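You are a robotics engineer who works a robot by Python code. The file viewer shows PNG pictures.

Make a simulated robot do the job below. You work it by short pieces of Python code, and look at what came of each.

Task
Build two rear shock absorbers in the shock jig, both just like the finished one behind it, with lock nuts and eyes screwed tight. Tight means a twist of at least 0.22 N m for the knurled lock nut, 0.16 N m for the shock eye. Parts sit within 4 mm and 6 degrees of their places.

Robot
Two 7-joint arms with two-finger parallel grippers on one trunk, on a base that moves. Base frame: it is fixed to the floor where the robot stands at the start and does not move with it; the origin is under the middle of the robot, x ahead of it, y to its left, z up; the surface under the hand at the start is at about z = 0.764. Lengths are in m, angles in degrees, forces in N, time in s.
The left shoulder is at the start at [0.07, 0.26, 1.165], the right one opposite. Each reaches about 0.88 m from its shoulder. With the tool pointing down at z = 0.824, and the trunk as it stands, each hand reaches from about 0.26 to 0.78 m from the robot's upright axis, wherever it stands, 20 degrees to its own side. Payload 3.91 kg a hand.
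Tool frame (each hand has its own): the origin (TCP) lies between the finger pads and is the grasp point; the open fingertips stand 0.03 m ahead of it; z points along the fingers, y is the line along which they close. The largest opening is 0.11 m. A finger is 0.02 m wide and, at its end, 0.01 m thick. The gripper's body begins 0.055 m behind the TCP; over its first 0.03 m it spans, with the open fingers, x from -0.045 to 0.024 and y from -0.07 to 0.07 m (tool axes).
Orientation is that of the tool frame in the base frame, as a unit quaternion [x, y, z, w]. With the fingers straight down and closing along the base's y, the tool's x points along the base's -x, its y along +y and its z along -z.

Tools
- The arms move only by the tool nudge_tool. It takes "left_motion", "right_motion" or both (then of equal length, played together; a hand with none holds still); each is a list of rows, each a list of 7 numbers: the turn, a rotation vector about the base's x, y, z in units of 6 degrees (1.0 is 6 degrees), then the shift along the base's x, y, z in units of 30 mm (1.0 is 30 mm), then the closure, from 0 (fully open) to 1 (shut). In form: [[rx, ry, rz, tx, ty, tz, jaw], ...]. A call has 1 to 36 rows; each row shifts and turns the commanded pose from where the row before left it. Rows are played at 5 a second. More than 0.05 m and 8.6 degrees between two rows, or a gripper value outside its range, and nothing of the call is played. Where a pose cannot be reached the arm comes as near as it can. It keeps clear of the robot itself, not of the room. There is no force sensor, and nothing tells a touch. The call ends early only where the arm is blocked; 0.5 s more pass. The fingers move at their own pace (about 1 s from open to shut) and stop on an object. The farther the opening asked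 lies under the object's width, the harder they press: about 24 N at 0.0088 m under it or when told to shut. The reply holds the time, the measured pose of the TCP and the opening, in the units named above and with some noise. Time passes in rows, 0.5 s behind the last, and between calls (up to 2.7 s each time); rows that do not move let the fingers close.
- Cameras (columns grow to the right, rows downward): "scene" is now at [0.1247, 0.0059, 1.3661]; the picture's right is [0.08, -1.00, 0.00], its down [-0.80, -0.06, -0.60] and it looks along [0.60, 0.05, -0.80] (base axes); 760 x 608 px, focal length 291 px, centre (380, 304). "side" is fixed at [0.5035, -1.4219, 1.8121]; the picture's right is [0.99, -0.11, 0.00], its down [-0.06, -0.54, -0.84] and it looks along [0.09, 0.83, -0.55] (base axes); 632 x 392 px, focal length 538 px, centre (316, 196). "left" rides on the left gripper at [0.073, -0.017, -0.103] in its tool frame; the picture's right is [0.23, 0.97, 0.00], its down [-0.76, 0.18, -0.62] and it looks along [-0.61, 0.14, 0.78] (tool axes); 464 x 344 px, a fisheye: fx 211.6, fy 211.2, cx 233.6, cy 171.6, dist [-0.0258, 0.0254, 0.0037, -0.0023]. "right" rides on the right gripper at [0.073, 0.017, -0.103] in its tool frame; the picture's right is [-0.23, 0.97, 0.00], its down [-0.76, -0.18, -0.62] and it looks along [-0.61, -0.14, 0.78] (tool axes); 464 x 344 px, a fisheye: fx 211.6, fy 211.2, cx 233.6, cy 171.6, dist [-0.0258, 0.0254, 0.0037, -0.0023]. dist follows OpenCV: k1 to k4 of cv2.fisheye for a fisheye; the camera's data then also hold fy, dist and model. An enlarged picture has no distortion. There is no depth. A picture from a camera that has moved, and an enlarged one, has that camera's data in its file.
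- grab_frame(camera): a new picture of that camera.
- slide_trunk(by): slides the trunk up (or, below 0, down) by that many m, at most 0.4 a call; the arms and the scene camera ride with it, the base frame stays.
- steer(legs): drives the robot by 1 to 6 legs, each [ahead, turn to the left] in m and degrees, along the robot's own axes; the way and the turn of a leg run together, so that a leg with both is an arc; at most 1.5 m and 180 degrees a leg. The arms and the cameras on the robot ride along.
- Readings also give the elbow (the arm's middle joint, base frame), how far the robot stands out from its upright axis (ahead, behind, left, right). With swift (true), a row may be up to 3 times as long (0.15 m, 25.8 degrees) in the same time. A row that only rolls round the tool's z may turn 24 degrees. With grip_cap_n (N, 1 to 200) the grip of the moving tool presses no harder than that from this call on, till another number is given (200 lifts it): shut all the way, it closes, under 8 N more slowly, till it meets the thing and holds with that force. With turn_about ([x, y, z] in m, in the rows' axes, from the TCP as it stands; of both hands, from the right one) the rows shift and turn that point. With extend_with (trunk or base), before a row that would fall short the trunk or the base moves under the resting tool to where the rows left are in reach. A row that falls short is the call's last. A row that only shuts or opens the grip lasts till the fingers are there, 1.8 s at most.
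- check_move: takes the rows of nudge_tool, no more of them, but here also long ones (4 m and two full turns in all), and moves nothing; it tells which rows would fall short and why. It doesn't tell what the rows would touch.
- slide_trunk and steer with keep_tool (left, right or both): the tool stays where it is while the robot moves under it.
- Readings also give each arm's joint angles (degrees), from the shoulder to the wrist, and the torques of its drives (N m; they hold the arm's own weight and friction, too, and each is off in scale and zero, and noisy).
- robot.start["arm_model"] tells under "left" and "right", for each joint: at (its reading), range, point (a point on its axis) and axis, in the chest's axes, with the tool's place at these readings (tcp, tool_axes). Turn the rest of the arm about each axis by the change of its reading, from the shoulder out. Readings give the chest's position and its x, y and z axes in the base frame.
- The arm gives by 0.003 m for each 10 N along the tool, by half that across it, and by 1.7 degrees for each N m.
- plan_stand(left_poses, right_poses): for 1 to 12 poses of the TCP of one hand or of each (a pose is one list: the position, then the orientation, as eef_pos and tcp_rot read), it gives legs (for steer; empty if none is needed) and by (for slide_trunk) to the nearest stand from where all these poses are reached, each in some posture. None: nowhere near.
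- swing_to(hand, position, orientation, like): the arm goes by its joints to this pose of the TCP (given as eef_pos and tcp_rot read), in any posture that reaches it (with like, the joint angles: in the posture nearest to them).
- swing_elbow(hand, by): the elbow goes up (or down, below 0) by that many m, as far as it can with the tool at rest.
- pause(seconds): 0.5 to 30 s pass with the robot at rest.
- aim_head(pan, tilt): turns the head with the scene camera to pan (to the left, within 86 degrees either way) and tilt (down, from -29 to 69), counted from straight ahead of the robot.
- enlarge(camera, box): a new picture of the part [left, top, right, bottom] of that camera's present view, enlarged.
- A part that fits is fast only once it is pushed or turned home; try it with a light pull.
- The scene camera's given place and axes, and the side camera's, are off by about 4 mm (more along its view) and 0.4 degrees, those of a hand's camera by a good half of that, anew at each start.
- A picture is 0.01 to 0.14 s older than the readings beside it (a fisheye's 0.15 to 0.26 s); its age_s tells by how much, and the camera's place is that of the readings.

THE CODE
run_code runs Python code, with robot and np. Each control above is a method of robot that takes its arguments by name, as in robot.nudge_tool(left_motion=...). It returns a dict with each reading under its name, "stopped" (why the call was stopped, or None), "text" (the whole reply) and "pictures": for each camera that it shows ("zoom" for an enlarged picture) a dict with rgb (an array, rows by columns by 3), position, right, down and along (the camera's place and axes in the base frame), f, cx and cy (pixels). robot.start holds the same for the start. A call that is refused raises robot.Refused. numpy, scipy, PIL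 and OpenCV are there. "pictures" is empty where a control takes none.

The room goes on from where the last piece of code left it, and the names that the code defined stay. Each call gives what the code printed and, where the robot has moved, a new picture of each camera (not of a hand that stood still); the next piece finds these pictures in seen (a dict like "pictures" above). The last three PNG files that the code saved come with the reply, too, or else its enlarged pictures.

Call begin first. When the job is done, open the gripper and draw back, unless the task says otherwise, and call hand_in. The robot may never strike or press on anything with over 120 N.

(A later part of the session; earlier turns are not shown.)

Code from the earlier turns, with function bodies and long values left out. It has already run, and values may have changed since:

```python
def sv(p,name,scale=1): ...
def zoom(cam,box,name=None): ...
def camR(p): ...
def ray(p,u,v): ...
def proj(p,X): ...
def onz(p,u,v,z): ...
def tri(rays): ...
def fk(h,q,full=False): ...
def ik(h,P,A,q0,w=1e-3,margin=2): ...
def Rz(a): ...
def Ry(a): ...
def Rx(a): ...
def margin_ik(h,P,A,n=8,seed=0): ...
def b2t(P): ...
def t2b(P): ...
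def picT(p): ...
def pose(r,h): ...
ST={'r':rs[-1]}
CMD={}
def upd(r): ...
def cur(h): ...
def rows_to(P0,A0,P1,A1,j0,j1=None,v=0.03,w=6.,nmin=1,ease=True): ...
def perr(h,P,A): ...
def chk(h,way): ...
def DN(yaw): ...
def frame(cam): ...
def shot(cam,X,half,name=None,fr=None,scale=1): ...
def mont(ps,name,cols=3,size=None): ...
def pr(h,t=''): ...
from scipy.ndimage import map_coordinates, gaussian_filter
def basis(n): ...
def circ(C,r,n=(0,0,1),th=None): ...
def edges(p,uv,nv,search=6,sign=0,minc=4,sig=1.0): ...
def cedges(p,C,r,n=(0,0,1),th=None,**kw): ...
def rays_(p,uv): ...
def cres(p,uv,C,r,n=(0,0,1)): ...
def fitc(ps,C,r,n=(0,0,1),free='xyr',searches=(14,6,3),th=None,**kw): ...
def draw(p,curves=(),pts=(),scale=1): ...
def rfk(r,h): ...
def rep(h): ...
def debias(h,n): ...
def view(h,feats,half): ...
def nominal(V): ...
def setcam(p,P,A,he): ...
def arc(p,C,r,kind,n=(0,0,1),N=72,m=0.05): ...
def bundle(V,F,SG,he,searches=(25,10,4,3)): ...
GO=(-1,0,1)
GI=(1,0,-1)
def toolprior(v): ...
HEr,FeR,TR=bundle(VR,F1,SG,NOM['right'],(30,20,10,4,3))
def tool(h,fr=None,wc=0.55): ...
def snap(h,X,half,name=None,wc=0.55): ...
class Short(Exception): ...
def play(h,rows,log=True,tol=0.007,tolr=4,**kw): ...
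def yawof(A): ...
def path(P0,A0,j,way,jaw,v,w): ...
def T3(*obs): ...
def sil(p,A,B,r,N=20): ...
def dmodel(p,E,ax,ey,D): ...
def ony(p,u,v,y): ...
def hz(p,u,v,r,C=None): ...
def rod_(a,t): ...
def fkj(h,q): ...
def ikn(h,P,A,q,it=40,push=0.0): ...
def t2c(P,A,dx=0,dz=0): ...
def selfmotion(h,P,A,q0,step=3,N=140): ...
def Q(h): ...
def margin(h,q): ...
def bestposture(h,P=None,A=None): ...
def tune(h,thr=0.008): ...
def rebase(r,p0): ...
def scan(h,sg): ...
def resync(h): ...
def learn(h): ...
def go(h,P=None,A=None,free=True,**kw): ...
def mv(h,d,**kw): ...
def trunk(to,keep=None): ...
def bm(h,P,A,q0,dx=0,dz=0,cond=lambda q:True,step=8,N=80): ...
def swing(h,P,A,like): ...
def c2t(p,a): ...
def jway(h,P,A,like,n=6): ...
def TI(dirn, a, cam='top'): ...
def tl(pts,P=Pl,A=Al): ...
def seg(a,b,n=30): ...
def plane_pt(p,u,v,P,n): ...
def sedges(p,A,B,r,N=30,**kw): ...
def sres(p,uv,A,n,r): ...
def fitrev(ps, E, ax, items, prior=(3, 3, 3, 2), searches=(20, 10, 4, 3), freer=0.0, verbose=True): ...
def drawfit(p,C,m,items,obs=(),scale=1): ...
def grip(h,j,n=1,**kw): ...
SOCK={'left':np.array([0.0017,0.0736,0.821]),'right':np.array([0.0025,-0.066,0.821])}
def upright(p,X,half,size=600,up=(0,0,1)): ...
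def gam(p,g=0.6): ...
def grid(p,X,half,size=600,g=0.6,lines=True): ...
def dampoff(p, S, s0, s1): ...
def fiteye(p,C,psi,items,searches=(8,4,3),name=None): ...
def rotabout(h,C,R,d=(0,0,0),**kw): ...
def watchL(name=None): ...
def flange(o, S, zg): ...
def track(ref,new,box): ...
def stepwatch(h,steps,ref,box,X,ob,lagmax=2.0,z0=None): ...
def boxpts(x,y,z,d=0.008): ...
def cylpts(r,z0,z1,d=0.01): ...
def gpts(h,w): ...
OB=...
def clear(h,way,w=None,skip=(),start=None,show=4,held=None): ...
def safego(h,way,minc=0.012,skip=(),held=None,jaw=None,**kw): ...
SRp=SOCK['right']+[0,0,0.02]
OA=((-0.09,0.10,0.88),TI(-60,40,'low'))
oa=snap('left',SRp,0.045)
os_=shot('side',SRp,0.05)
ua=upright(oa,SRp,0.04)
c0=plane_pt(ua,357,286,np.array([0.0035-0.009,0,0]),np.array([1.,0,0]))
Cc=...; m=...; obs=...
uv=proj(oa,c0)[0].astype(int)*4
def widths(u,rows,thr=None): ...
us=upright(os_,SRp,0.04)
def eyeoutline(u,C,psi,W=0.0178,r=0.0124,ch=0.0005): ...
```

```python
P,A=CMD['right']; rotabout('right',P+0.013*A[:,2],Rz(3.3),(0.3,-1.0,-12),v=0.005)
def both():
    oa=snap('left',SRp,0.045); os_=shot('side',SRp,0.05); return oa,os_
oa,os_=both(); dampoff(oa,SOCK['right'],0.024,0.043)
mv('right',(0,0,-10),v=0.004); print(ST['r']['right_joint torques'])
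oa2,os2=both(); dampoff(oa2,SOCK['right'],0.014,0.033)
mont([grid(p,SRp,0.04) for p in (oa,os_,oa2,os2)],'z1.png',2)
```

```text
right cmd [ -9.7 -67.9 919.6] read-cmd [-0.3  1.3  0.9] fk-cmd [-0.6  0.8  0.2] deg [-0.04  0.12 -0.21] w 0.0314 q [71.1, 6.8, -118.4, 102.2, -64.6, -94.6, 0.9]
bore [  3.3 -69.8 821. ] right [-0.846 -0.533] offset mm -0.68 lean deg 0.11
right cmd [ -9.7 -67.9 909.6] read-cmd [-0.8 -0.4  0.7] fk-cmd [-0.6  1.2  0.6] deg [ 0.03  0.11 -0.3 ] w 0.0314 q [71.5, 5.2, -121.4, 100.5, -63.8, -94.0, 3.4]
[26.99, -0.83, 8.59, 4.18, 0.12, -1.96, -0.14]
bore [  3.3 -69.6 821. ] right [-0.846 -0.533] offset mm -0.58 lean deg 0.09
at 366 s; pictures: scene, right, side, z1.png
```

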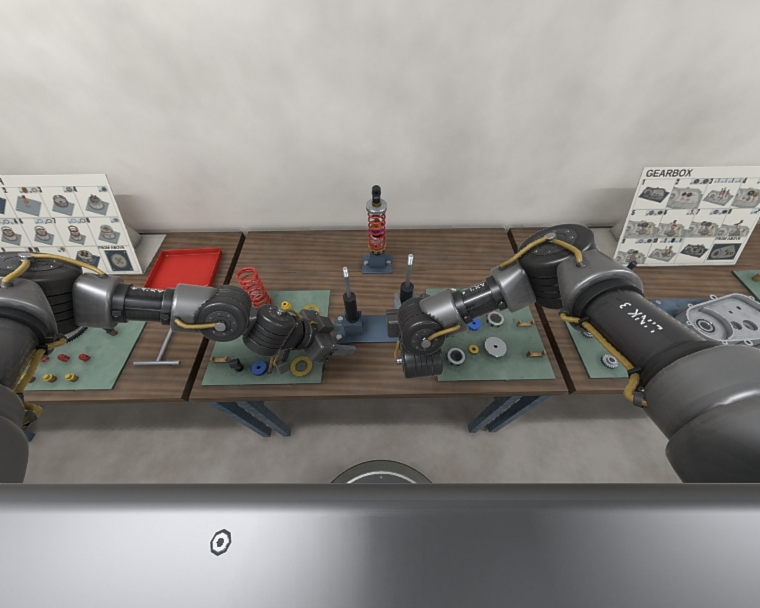

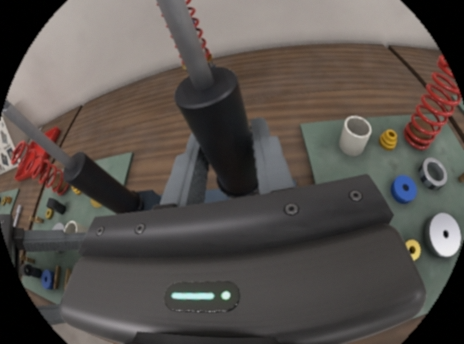

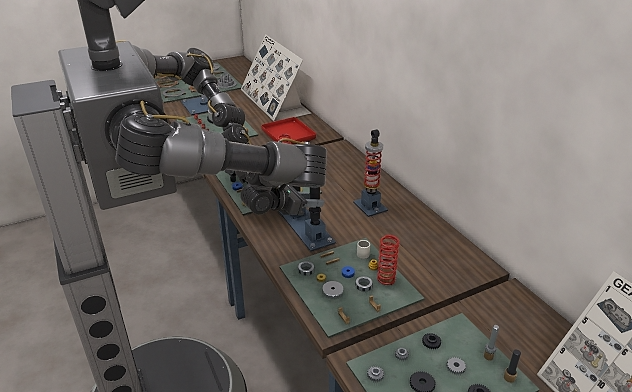

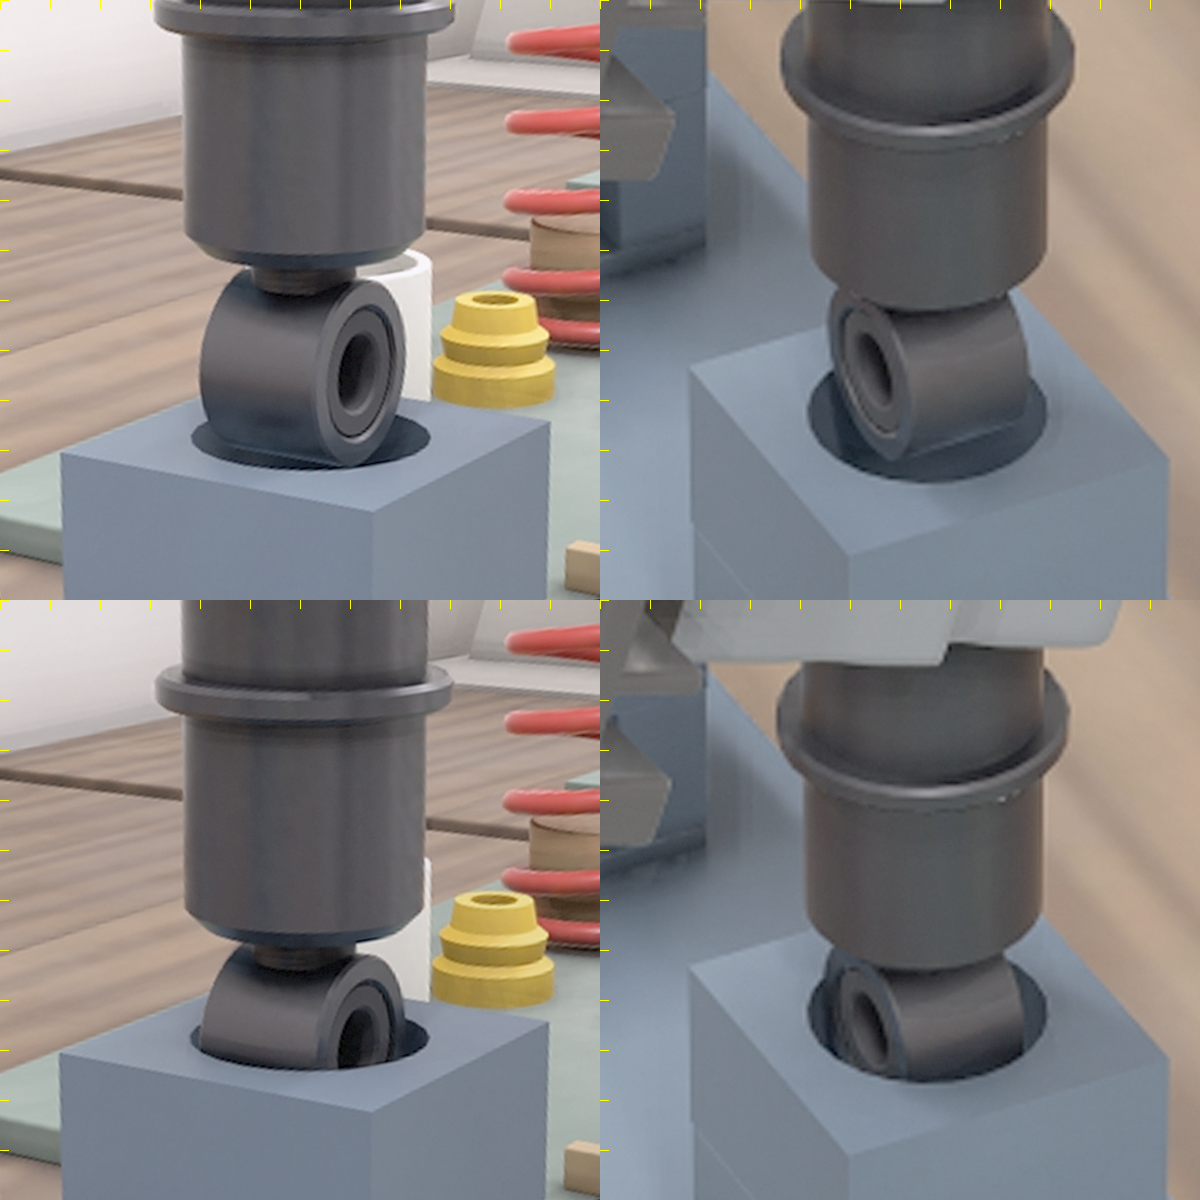

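```python
ref=upright(oa2,SRp,0.04)['rgb']; z0=CMD['right'][0][2]
ims=stepwatch('right',[(0,-1,-3)]+[(0,0,-3)]*3,ref,(200,60,420,140),SRp,'left',z0=z0,lagmax=1.8)
oa,os_=both(); ims+=[grid(os_,SRp,0.04,450)]
mont(ims,'z1.png',3)
```

```text
0 cmd z 906.6 moved mm 1.14 3.38 0.99 lag -0.4 [27.34, -0.47, 8.45, 4.44, 0.04, -1.84, -0.18]
1 cmd z 903.6 moved mm 0.76 6.08 0.98 lag -0.1 [27.35, -1.22, 9.08, 4.78, -0.12, -1.78, -0.26]
2 cmd z 900.6 moved mm 1.27 9.32 0.97 lag -0.3 [28.64, -1.03, 8.87, 4.24, -0.06, -1.84, -0.2]
3 cmd z 897.6 moved mm 0.63 12.43 0.96 lag -0.4 [27.17, -1.41, 8.32, 3.26, 0.03, -2.02, -0.23]
at 369 s; pictures: scene, right, side, z1.png
```

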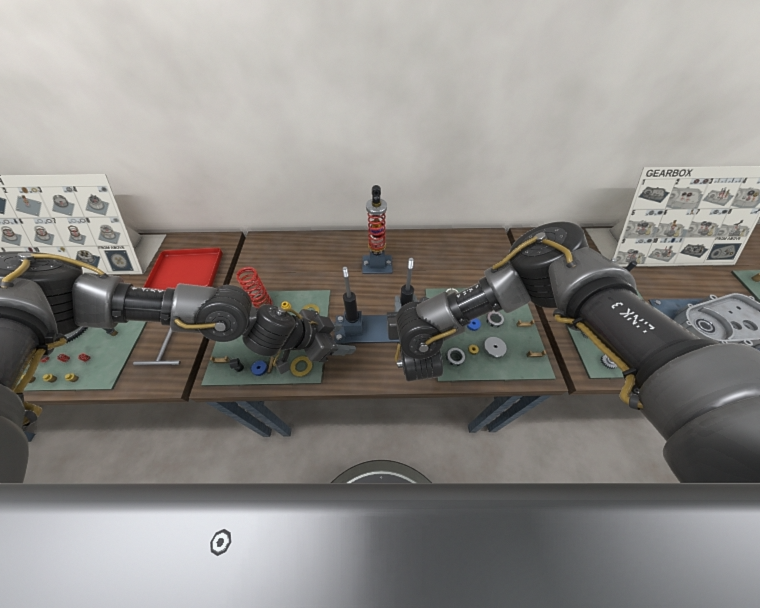

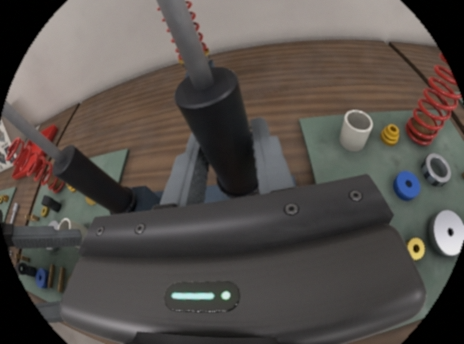

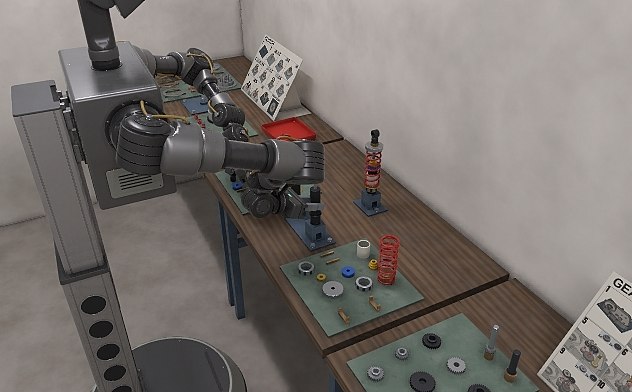

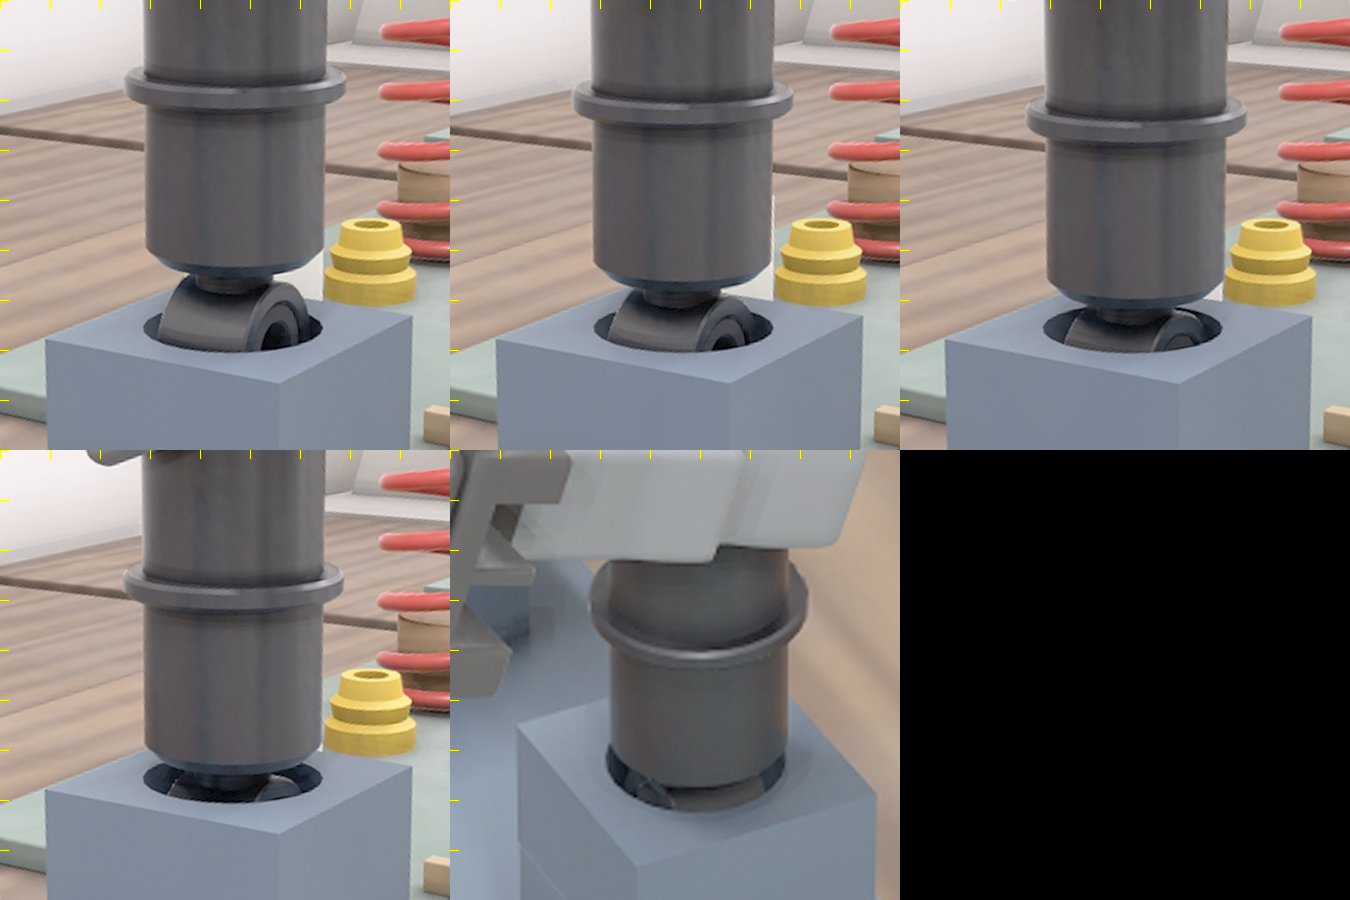

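```python
ims=stepwatch('right',[(-0.2,0.2,-3)]+[(0,0,-3)]*7+[(0,0,-1.5)]*3,ref,(200,60,420,140),SRp,'left',z0=z0,lagmax=1.8)
mont(ims[-6:],'z1.png',3)
```

```text
0 cmd z 894.6 moved mm 0.51 15.95 0.95 lag -0.9 [27.39, -0.82, 8.17, 3.99, -0.06, -1.85, -0.21]
1 cmd z 891.6 moved mm 0.25 18.78 0.94 lag -0.8 [28.51, -1.74, 8.11, 2.89, -0.05, -1.93, -0.22]
2 cmd z 888.6 moved mm 0.13 21.08 0.94 lag -0.1 [28.37, -0.33, 7.69, 4.24, -0.14, -1.68, -0.11]
3 cmd z 885.6 moved mm -0.13 25.41 0.91 lag -1.4 [29.19, -1.31, 7.62, 2.8, -0.15, -1.88, -0.2]
4 cmd z 882.6 moved mm 0.13 28.92 0.89 lag -1.9 [27.41, -1.45, 7.81, 3.81, -0.12, -1.85, -0.14]
5 cmd z 879.6 moved mm 0.38 31.62 0.87 lag -1.6 [27.24, -1.5, 7.19, 3.83, -0.06, -1.92, -0.15]
6 cmd z 876.6 moved mm 0.0 33.92 0.86 lag -0.9 [27.51, -0.82, 8.3, 3.17, -0.28, -1.99, -0.23]
7 cmd z 873.6 moved mm -0.63 36.89 0.84 lag -0.9 [27.32, -0.58, 7.71, 3.13, -0.18, -1.81, -0.14]
8 cmd z 872.1 moved mm -0.51 38.92 0.82 lag -1.4 [28.78, -1.83, 7.36, 3.0, -0.07, -1.79, -0.18]
9 cmd z 870.6 moved mm -0.51 39.32 0.82 lag -0.3 [23.45, -0.96, 6.83, 3.25, 0.05, -0.82, -0.13]
10 cmd z 869.1 moved mm -0.63 38.78 0.82 lag 1.7 [21.18, -0.9, 6.76, 3.19, 0.0, -0.34, -0.15]
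at 378 s; pictures: scene, right, side, z1.png
```

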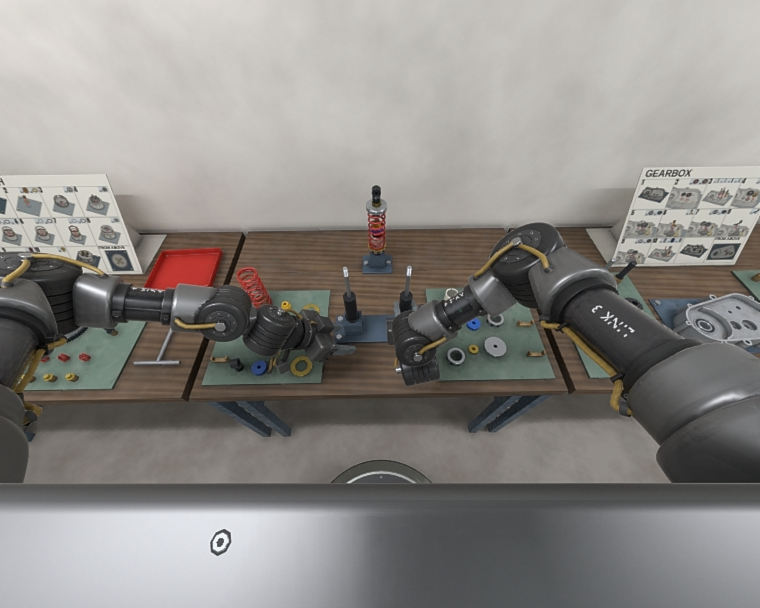

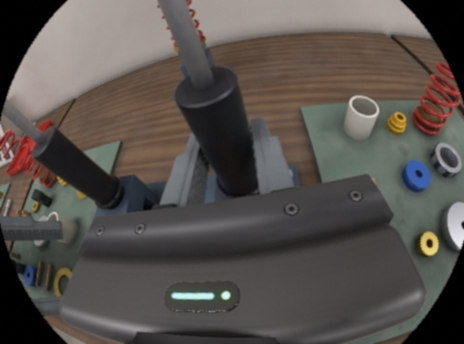

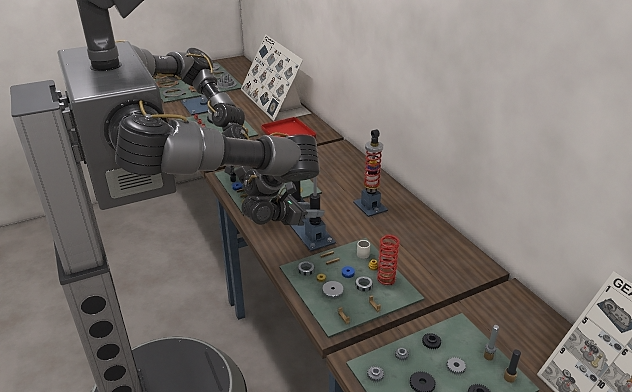

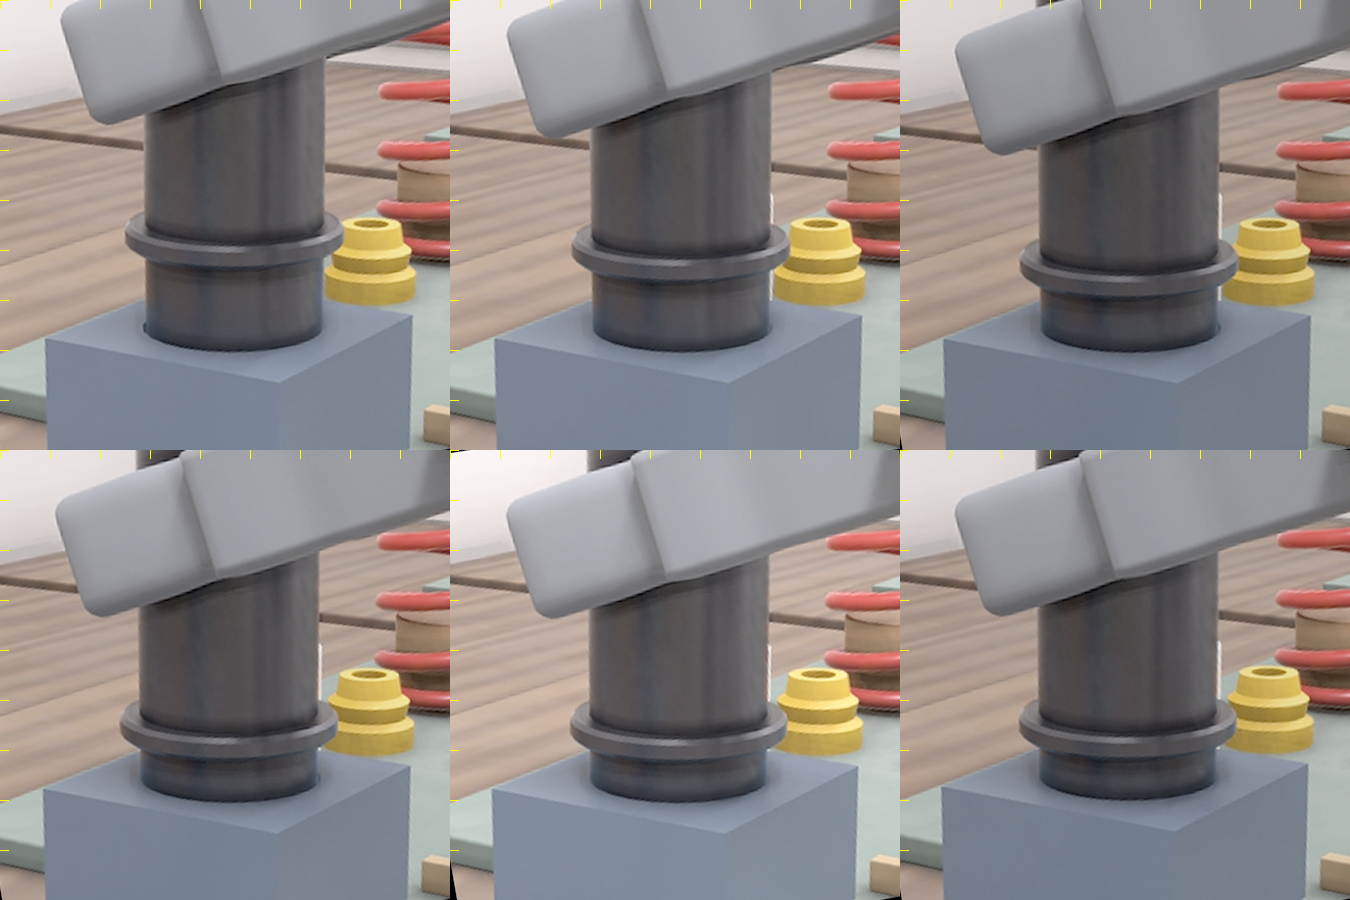

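```python
mv('right',(0,0,2.2)); grip('right',0.62); grip('right',0.45)
OB['rodR']=(0.0025,-0.066,0.005,1.025); OB['bodyR']=(0.0025,-0.066,0.016,0.922)
P,A=CMD['right']
safego('right',[(P+[-0.035,0,0.035],None),(P+[-0.05,0,0.10],None)],v=0.015)
safego('left',[((-0.11,0.17,0.93),None),((-0.10,0.24,0.98),DN(110))])
trunk(1.41)
way=jway('right',(-0.07,-0.22,1.18),DN(0),[110,30,-118,115,-62,10,-5]); safego('right',way,w=5)
```

```text
right cmd [ -9.9 -68.7 871.3] read-cmd [-0.5 -0.   2.1] fk-cmd [-0.7  2.2  3. ] deg [-0.01 -0.3  -0.15] w 0.0315 q [72.5, -1.3, -133.3, 93.9, -59.3, -90.4, 11.2]
right width 0.0415
right width 0.0604
clear: finger-bodyR 12, finger-rodR 23, finger-sockR 31
right cmd [-59.9 -68.7 971.3] read-cmd [-0.7  0.8  0.6] fk-cmd [ 0.8  1.4 -0.5] deg [-0.17 -0.12 -0.28] w 0.0604 q [66.4, 16.3, -108.5, 119.6, -41.3, -104.9, -34.1]
clear: finger-bodyL 33, finger-sockL 41, finger-rodL 44
left cmd [-100.  240.  980.] read-cmd [-0.2  0.6  0.6] fk-cmd [-0.5  1.7 -0.4] deg [-0.24  0.08  0.07] w 0.0603 q [101.8, 34.1, -120.6, 119.6, -64.2, -2.7, 103.3]
chest [-0.5482  0.0028  1.4108] None [-0.1002  0.2417  1.0918] [-0.0603 -0.0686  1.0844]
clear: finger-rodR 32, finger-rodL 101, body-rodR 107
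right cmd [ -70. -220. 1180.] read-cmd [0.3 0.6 0.1] fk-cmd [-0.5 -0.2  0.6] deg [ 0.56 -0.1  -0.02] w 0.0604 q [110.1, 30.3, -113.7, 114.4, -70.4, 10.4, -8.8]
at 394 s; pictures: scene, right, left, side
```

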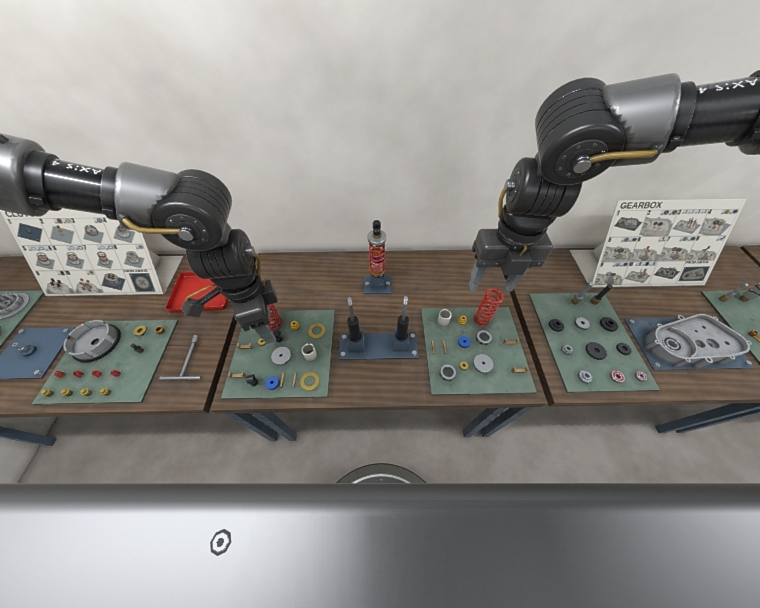

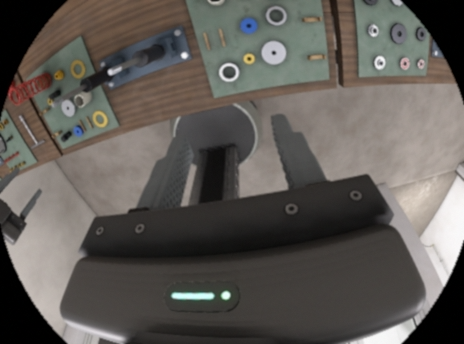

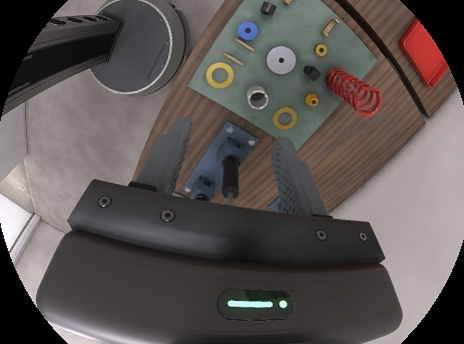

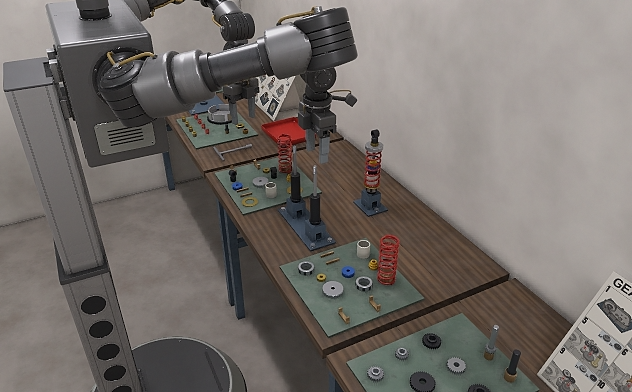

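```python
go('right',(-0.07,-0.25,1.08),DN(0)); trunk(1.27,'both')
def tgrasp(C,zc,hd,a=45):
    A=TI(hd,a); corner=A@np.array([-0.01,0,0.03]); return np.array([C[0],C[1],zc])-corner,A
def bestheads(h,name,C,zc,w,hds,a=45):
    for hd in hds:
        P,A=tgrasp(C,zc,hd,a); print(hd,end=' ')
        clear(h,[(P,A)],w=w,start=(P+[0,0,0.06],A),skip=(name,'table'),show=3)
        print('     ',bm(h,P,A,[80,35,-110,100,-35,0,-40],cond=lambda q:q[2]<0,step=12,N=50))
bestheads('right','r2',FeR['r2'],0.770,0.06,(30,45,60,80))
bestheads('right','r1',FeR['r1'],0.770,0.058,(35,45,55,65))
for S,hds in ((SOCK['left'],(30,40,50)),(SOCK['right'],(45,60,75))):
    for hd in hds:
        P,A=tgrasp(S,0.834,hd); print('place',S[1],hd,end=' '); clear('right',[(P,A)],w=0.06,start=(P+[0,0,0.2],A),show=4)
        print('     ',[bm('right',P+[0,0,dz],A,[80,35,-110,100,-35,-20,-40],cond=lambda q:q[2]<0,step=12,N=50) for dz in (0,0.2)])
```

```text
right cmd [ -70. -250. 1080.] read-cmd [-0.   1.2  0.6] fk-cmd [-1.3  0.4  0.5] deg [ 0.02  0.11 -0.27] w 0.0604 q [98.7, 32.3, -119.3, 109.7, -64.4, -1.0, -15.4]
chest [-0.5485  0.0047  1.2691] None [-0.1008  0.2404  1.0932] [-0.0708 -0.2492  1.0812]
30 clear: finger-nutR 3, finger-capR 39, body-capR 47
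      m29 [-6, 26, -15, 115, -37, -46, -142]
45 clear: finger-nutR 4, finger-capR 38, body-capR 39
      m34 [3, 36, -22, 110, -45, -32, -138]
60 clear: finger-nutR 9, body-capR 31, finger-capR 39
      m38 [26, 51, -58, 106, -33, -14, -134]
80 clear: finger-nutR 19, body-capR 26, body-nutR 39
      m38 [61, 51, -107, 97, -19, 8, -134]
35 clear: finger-blueR 7, finger-vR1 10, finger-springR 15
      m19 [72, 52, -128, 90, 8, -8, -97]
45 clear: finger-blueR 9, finger-springR 10, body-vR1 12
      m19 [73, 52, -128, 85, 7, 4, -103]
55 clear: finger-springR 8, body-vR1 12, finger-blueR 14
      m18 [73, 50, -129, 79, 5, 15, -109]
65 clear: finger-springR 8, body-vR1 12, finger-capR 16
      m17 [74, 48, -130, 73, 3, 27, -115]
place 0.0736 30 clear: finger-sockL 13, finger-bodyL 14, cam-rodL 21, body-bodyL 21
      ['m33 [53, 10, -85, 93, -29, -59, -88]', 'm23 [106, 0, -111, 109, -54, -35, -16]']
place 0.0736 40 clear: finger-sockL 13, finger-bodyL 14, cam-rodL 21, body-bodyL 21
      ['m35 [54, 12, -84, 93, -29, -49, -95]', 'm29 [105, 6, -111, 109, -44, -32, -34]']
place 0.0736 50 clear: body-bodyR 4, finger-sockL 13, finger-bodyL 14, body-rodR 15
      ['m37 [57, 14, -87, 91, -30, -38, -100]', 'm33 [103, 10, -111, 109, -35, -25, -50]']
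place -0.066 45 clear: finger-sockR 13, finger-bodyR 14, cam-rodR 20, body-bodyR 20
      ['m21 [80, 27, -126, 104, -5, -32, -83]', 'm24 [82, 34, -81, 120, -59, -30, -62]']
place -0.066 60 clear: finger-sockR 13, finger-bodyR 14, cam-rodR 20, body-bodyR 20
      ['m25 [33, 24, -39, 95, -59, -30, -130]', 'm30 [82, 37, -81, 114, -52, -14, -82]']
place -0.066 75 clear: finger-sockR 13, finger-bodyR 14, cam-rodR 20, body-bodyR 20
      ['m24 [43, 27, -51, 86, -60, -13, -137]', 'm37 [86, 37, -87, 107, -47, 2, -97]']
at 399 s; pictures: scene, right, side
```

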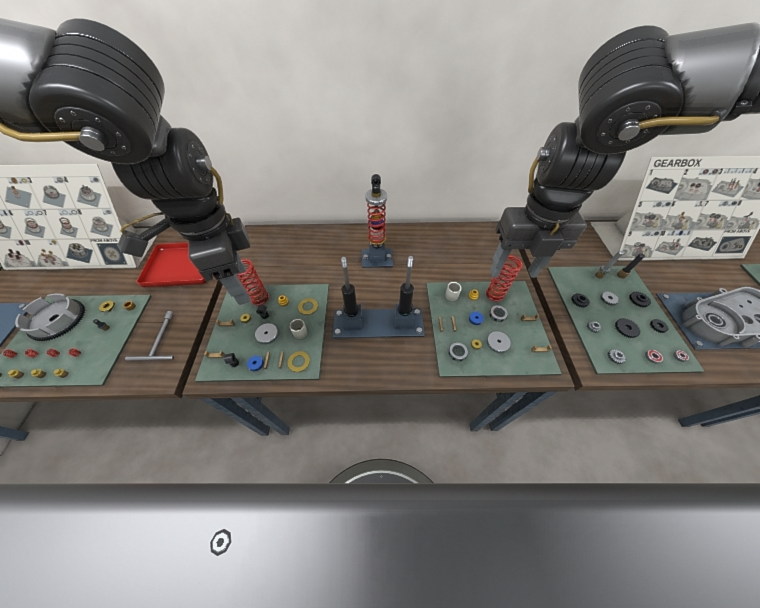

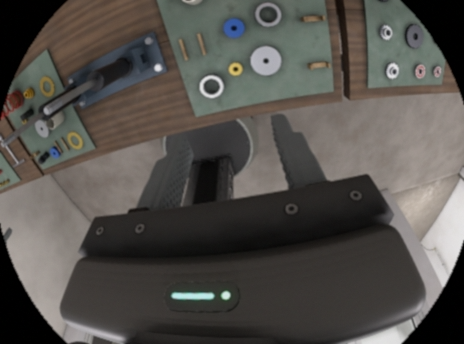

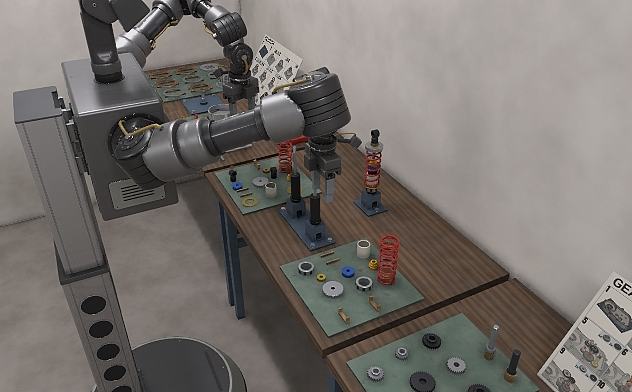

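```python
def survey(h,pts,half=0.025): return [snap(h,X,half) for X in pts]
TP=[(0.002,0.074,0.921),(0.002,0.074,1.02),(0.0025,-0.066,0.921),(0.0025,-0.066,1.02)]
SV=[]
safego('right',[((-0.05,-0.16,1.08),TI(60,20)),((-0.04,-0.13,1.06),TI(70,45))],jaw=0.2); SV.append(survey('right',TP))
safego('right',[((-0.07,-0.13,1.05),TI(60,70))]); SV.append(survey('right',TP))
safego('right',[((-0.04,-0.10,1.09),TI(50,45)),((-0.02,0.02,1.08),TI(40,45))]); SV.append(survey('right',TP[:2]))
mont(sum(SV,[]),'z1.png',4)
```

```text
clear: finger-rodR 52, finger-bodyR 121, body-rodR 129
right cmd [ -40. -130. 1060.] read-cmd [ 2.  -1.  -2.3] fk-cmd [ 1.2  0.1 -1.8] deg [ 0.23 -0.34  0.22] w 0.0902 q [98.7, 45.7, -108.4, 118.9, -31.3, -1.2, -89.8]
clear: finger-rodR 53, finger-bodyR 119, body-rodR 128
right cmd [ -70. -130. 1050.] read-cmd [-1.   1.2  0.2] fk-cmd [-1.   1.2 -0.7] deg [-0.34  0.34  0.  ] w 0.0884 q [76.7, 56.9, -104.6, 128.8, -0.3, -15.0, -107.8]
clear: finger-rodR 32, finger-rodL 45, body-rodR 78
right cmd [ -20.   20. 1080.] read-cmd [-0.5  0.2 -2. ] fk-cmd [ 0.3  0.4 -1.3] deg [0.06 0.09 0.06] w 0.0884 q [104.9, 12.9, -107.9, 116.7, -47.3, -32.4, -34.0]
at 408 s; pictures: scene, right, side, z1.png
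```

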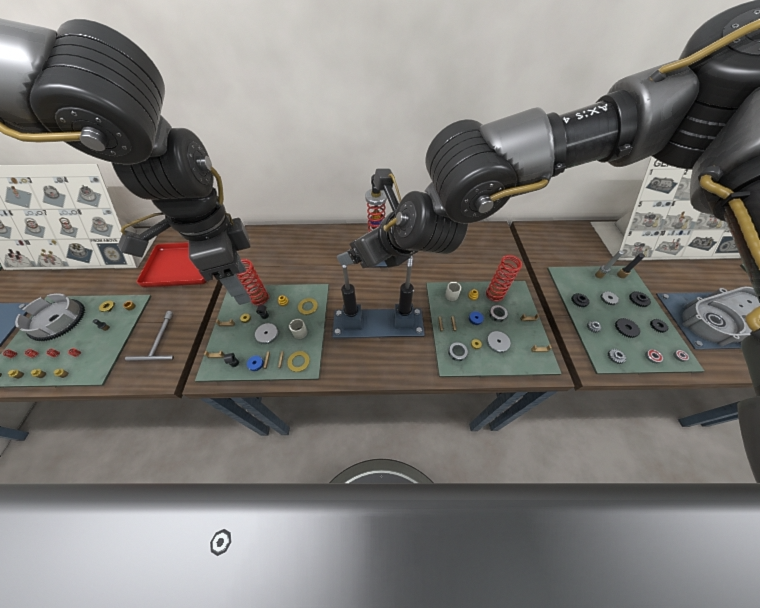

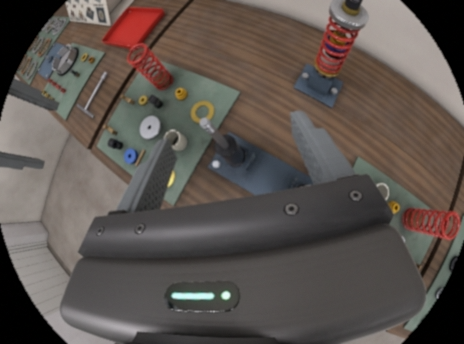

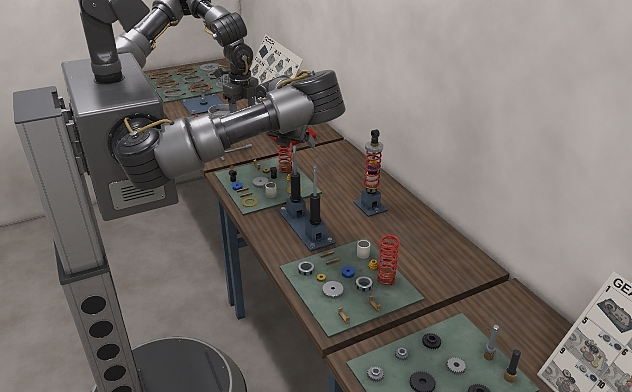

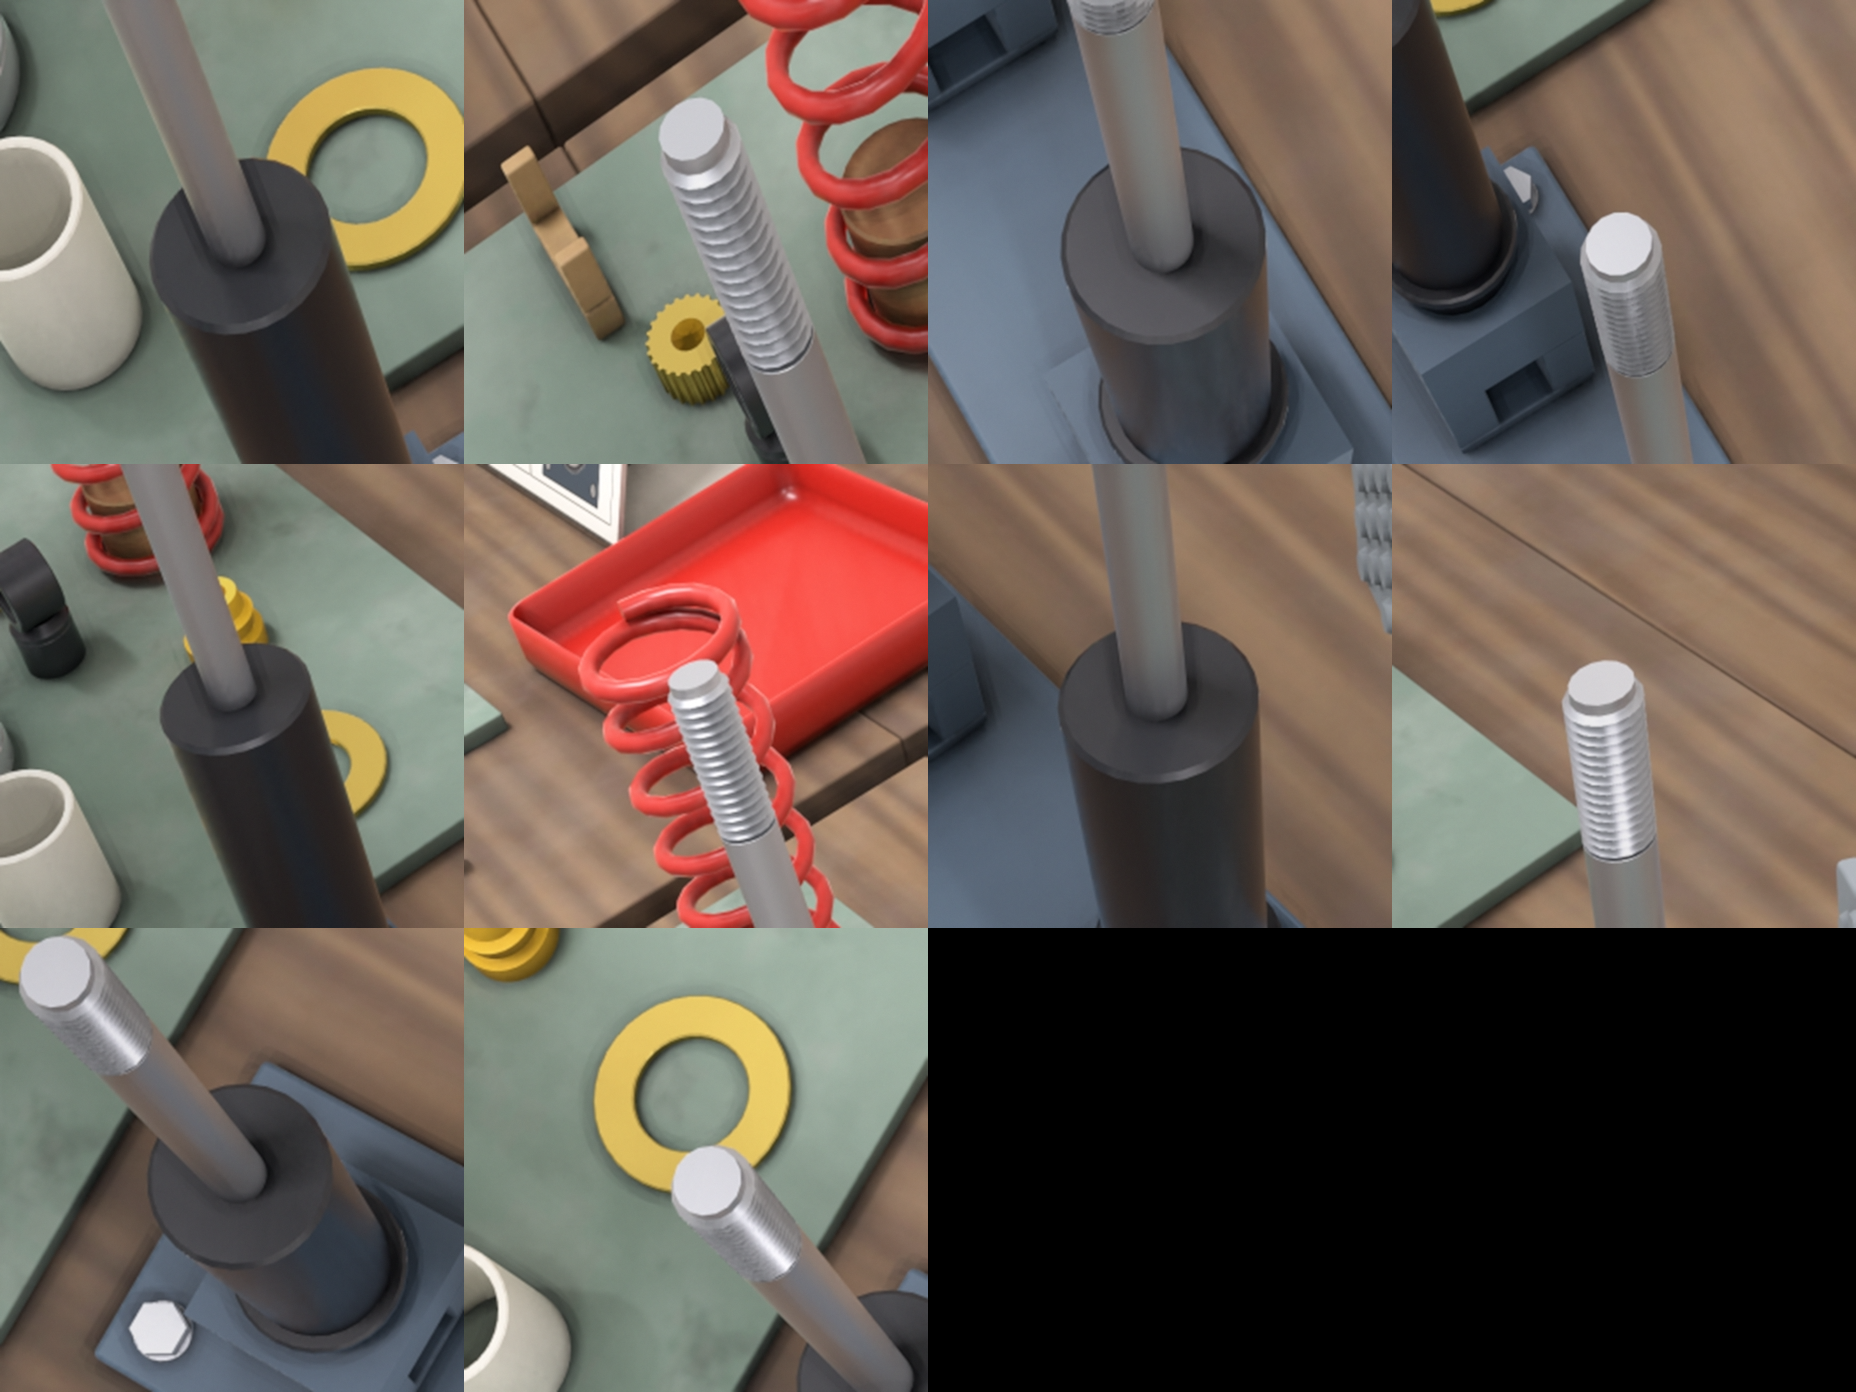

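```python
tipL=T3((SV[0][1],692-464,130),(SV[1][1],694-464,677-464),(SV[2][1],707-464,1181-928))
btL=T3((SV[0][0],240,243),(SV[1][0],237,697-464),(SV[2][0],240,1173-928))
tipR=T3((SV[0][3],1618-1392,244),(SV[1][3],1602-1392,685-464))
btR=T3((SV[0][2],1163-928,243),(SV[1][2],1158-928,699-464))
x,e,_=fitc([SV[0][1],SV[1][1],SV[2][1]],tipL,0.0038,free='r',searches=(6,4),sign=-1); print(x)
def parts(name):
    return PARTS[name]
SILV=(-.7,0,-.7)
PARTS={'ring':[('circ',0,.0227,'far',SILV),('circ',0,.01655,'near',1)],
       'washer':[('circ',0,.0279,'far',GO),('circ',0,.0163,'near',GI)],
       'sleeve':[('circ',0,.0192,'far',-1),('circ',0,.0163,'near',1)],
       'blue':[('circ',0,.0186,'far',(1,0,-1)),('circ',0,.00525,'near',(-.3,0,1))],
       'cap':[('circ',0,.0286,'far',SILV),('circ',0,.0055,'near',1)]}
def locate(h,kind,C,half=None,sz=1.0,tilt=0.3,wc=0.55,searches=(25,12,5,3),ax=(0,0,1),sxy=3):
    IT=PARTS[kind]; p=snap(h,C,half or max(i[2] for i in IT if i[0]=='circ')*1.35,wc=wc)
    Cf,m,obs=fitrev(p,C,ax,IT,prior=(sxy,sxy,sz,tilt),searches=searches)
    return Cf,m,drawfit(p,Cf,m,IT,obs),p
C=np.r_[FeR['r2'][:2],0.7842]
P,A=tgrasp(C,0.7705,80)
safego('right',[((-0.05,-0.10,1.09),TI(55,45)),((-0.10,-0.22,1.03),TI(80,45)),(P+[0,0,0.10],A),(P+[0,0,0.035],A)],jaw=0.42)
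Cf,m,im,p=locate('right','ring',C); mont([im],'z1.png')
```

```text
[   1.4   71.5 1025.4] [1.  0.4 0.9]
[  1.8  71.7 923.2] [0.8 0.3 0.7]
[   1.4  -68.  1026. ] [0.6 0.6]
[  1.7 -68.  923.7] [0.6 0.6]
[0.0014 0.0715 1.0254 0.0033]
clear: finger-r2 30, finger-rodR 32, finger-table 37
right cmd [ -99.3 -215.6  833.8] read-cmd [-0.8 -0.  -0.1] fk-cmd [-0.8  0.7  0.9] deg [ 0.18 -0.05  0.24] w 0.0635 q [73.1, 51.5, -119.1, 103.7, -13.5, 7.6, -127.3]
fit [ -96.29 -202.44  784.34] axis [ 0.0009 -0.0019  1.    ] dr [-0.  0.] n 83 inl 0.76
at 413 s; pictures: scene, right, side, z1.png
```

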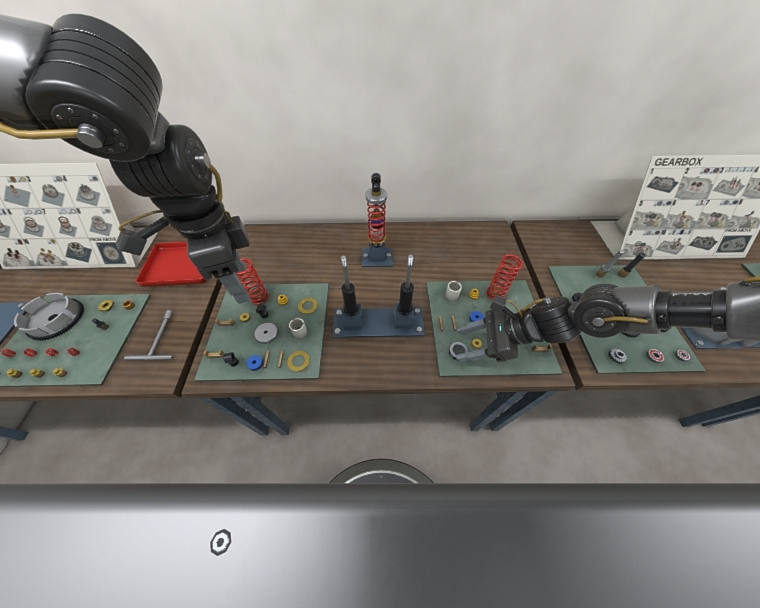

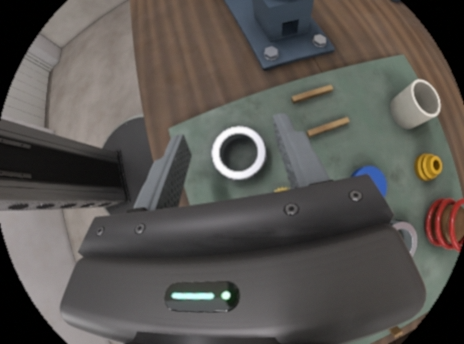

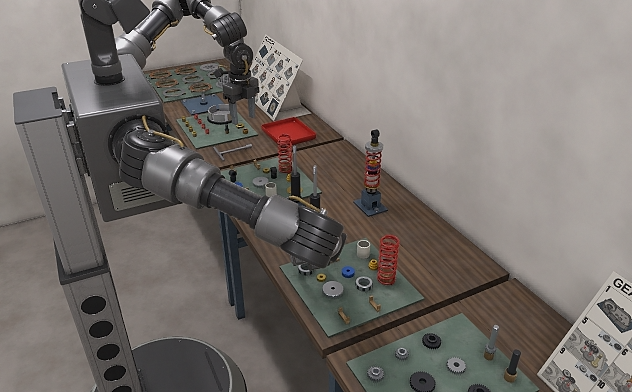

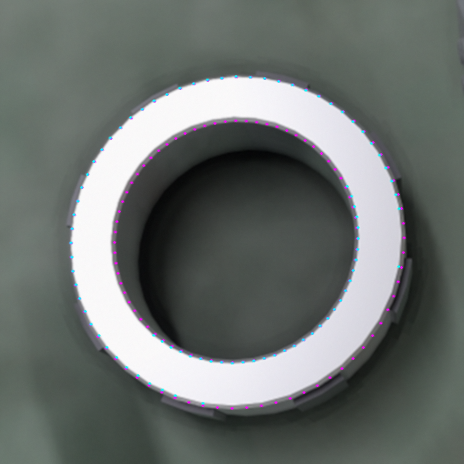

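```python
OB['rodL']=(0.0016,0.072,0.005,1.026); OB['bodyL']=(0.0016,0.072,0.016,0.923); OB['rodR']=(0.0016,-0.068,0.005,1.026); OB['bodyR']=(0.0016,-0.068,0.016,0.923)
AXIS={'left':np.array([0.0016,0.072]),'right':np.array([0.0016,-0.0678])}
def intool(p,C,m): P,A=p['tool']; return A.T@(C-P),A.T@m
def inhand(h,kind,Ct,mt,**kw):
    P,A=tool(h); Cf,m,im,p=locate(h,kind,P+A@Ct,ax=A@mt,tilt=2,sz=1.5,**kw); Ct,mt=intool(p,Cf,m)
    print('in hand',(Ct*1000).round(2),'tilt from vertical',np.degrees(m[:2]).round(2)); return Ct,mt,im
P,A=tgrasp(Cf,0.7705,80)
safego('right',[(P,A)],minc=0.0015,skip=('r2',),v=0.012)
Cf,m,im1,p=locate('right','ring',Cf); Ct,mt=intool(p,Cf,m); print('tool',Ct*1000)
```

```text
clear: finger-table 2, finger-nutR 19, body-capR 27
right cmd [ -98.7 -216.4  798.8] read-cmd [ 0.8 -0.8  1.2] fk-cmd [0.7 0.3 0.6] deg [ 0.06 -0.05  0.33] w 0.0635 q [68.7, 49.0, -119.0, 98.0, -10.9, 9.2, -129.6]
fit [ -96.86 -202.33  784.55] axis [ 0.0012 -0.0026  1.    ] dr [-0.  0.] n 83 inl 0.77
tool [-0.3222 -1.0209 20.7697]
at 414 s; pictures: scene, right, side, 856_zoom.png
```

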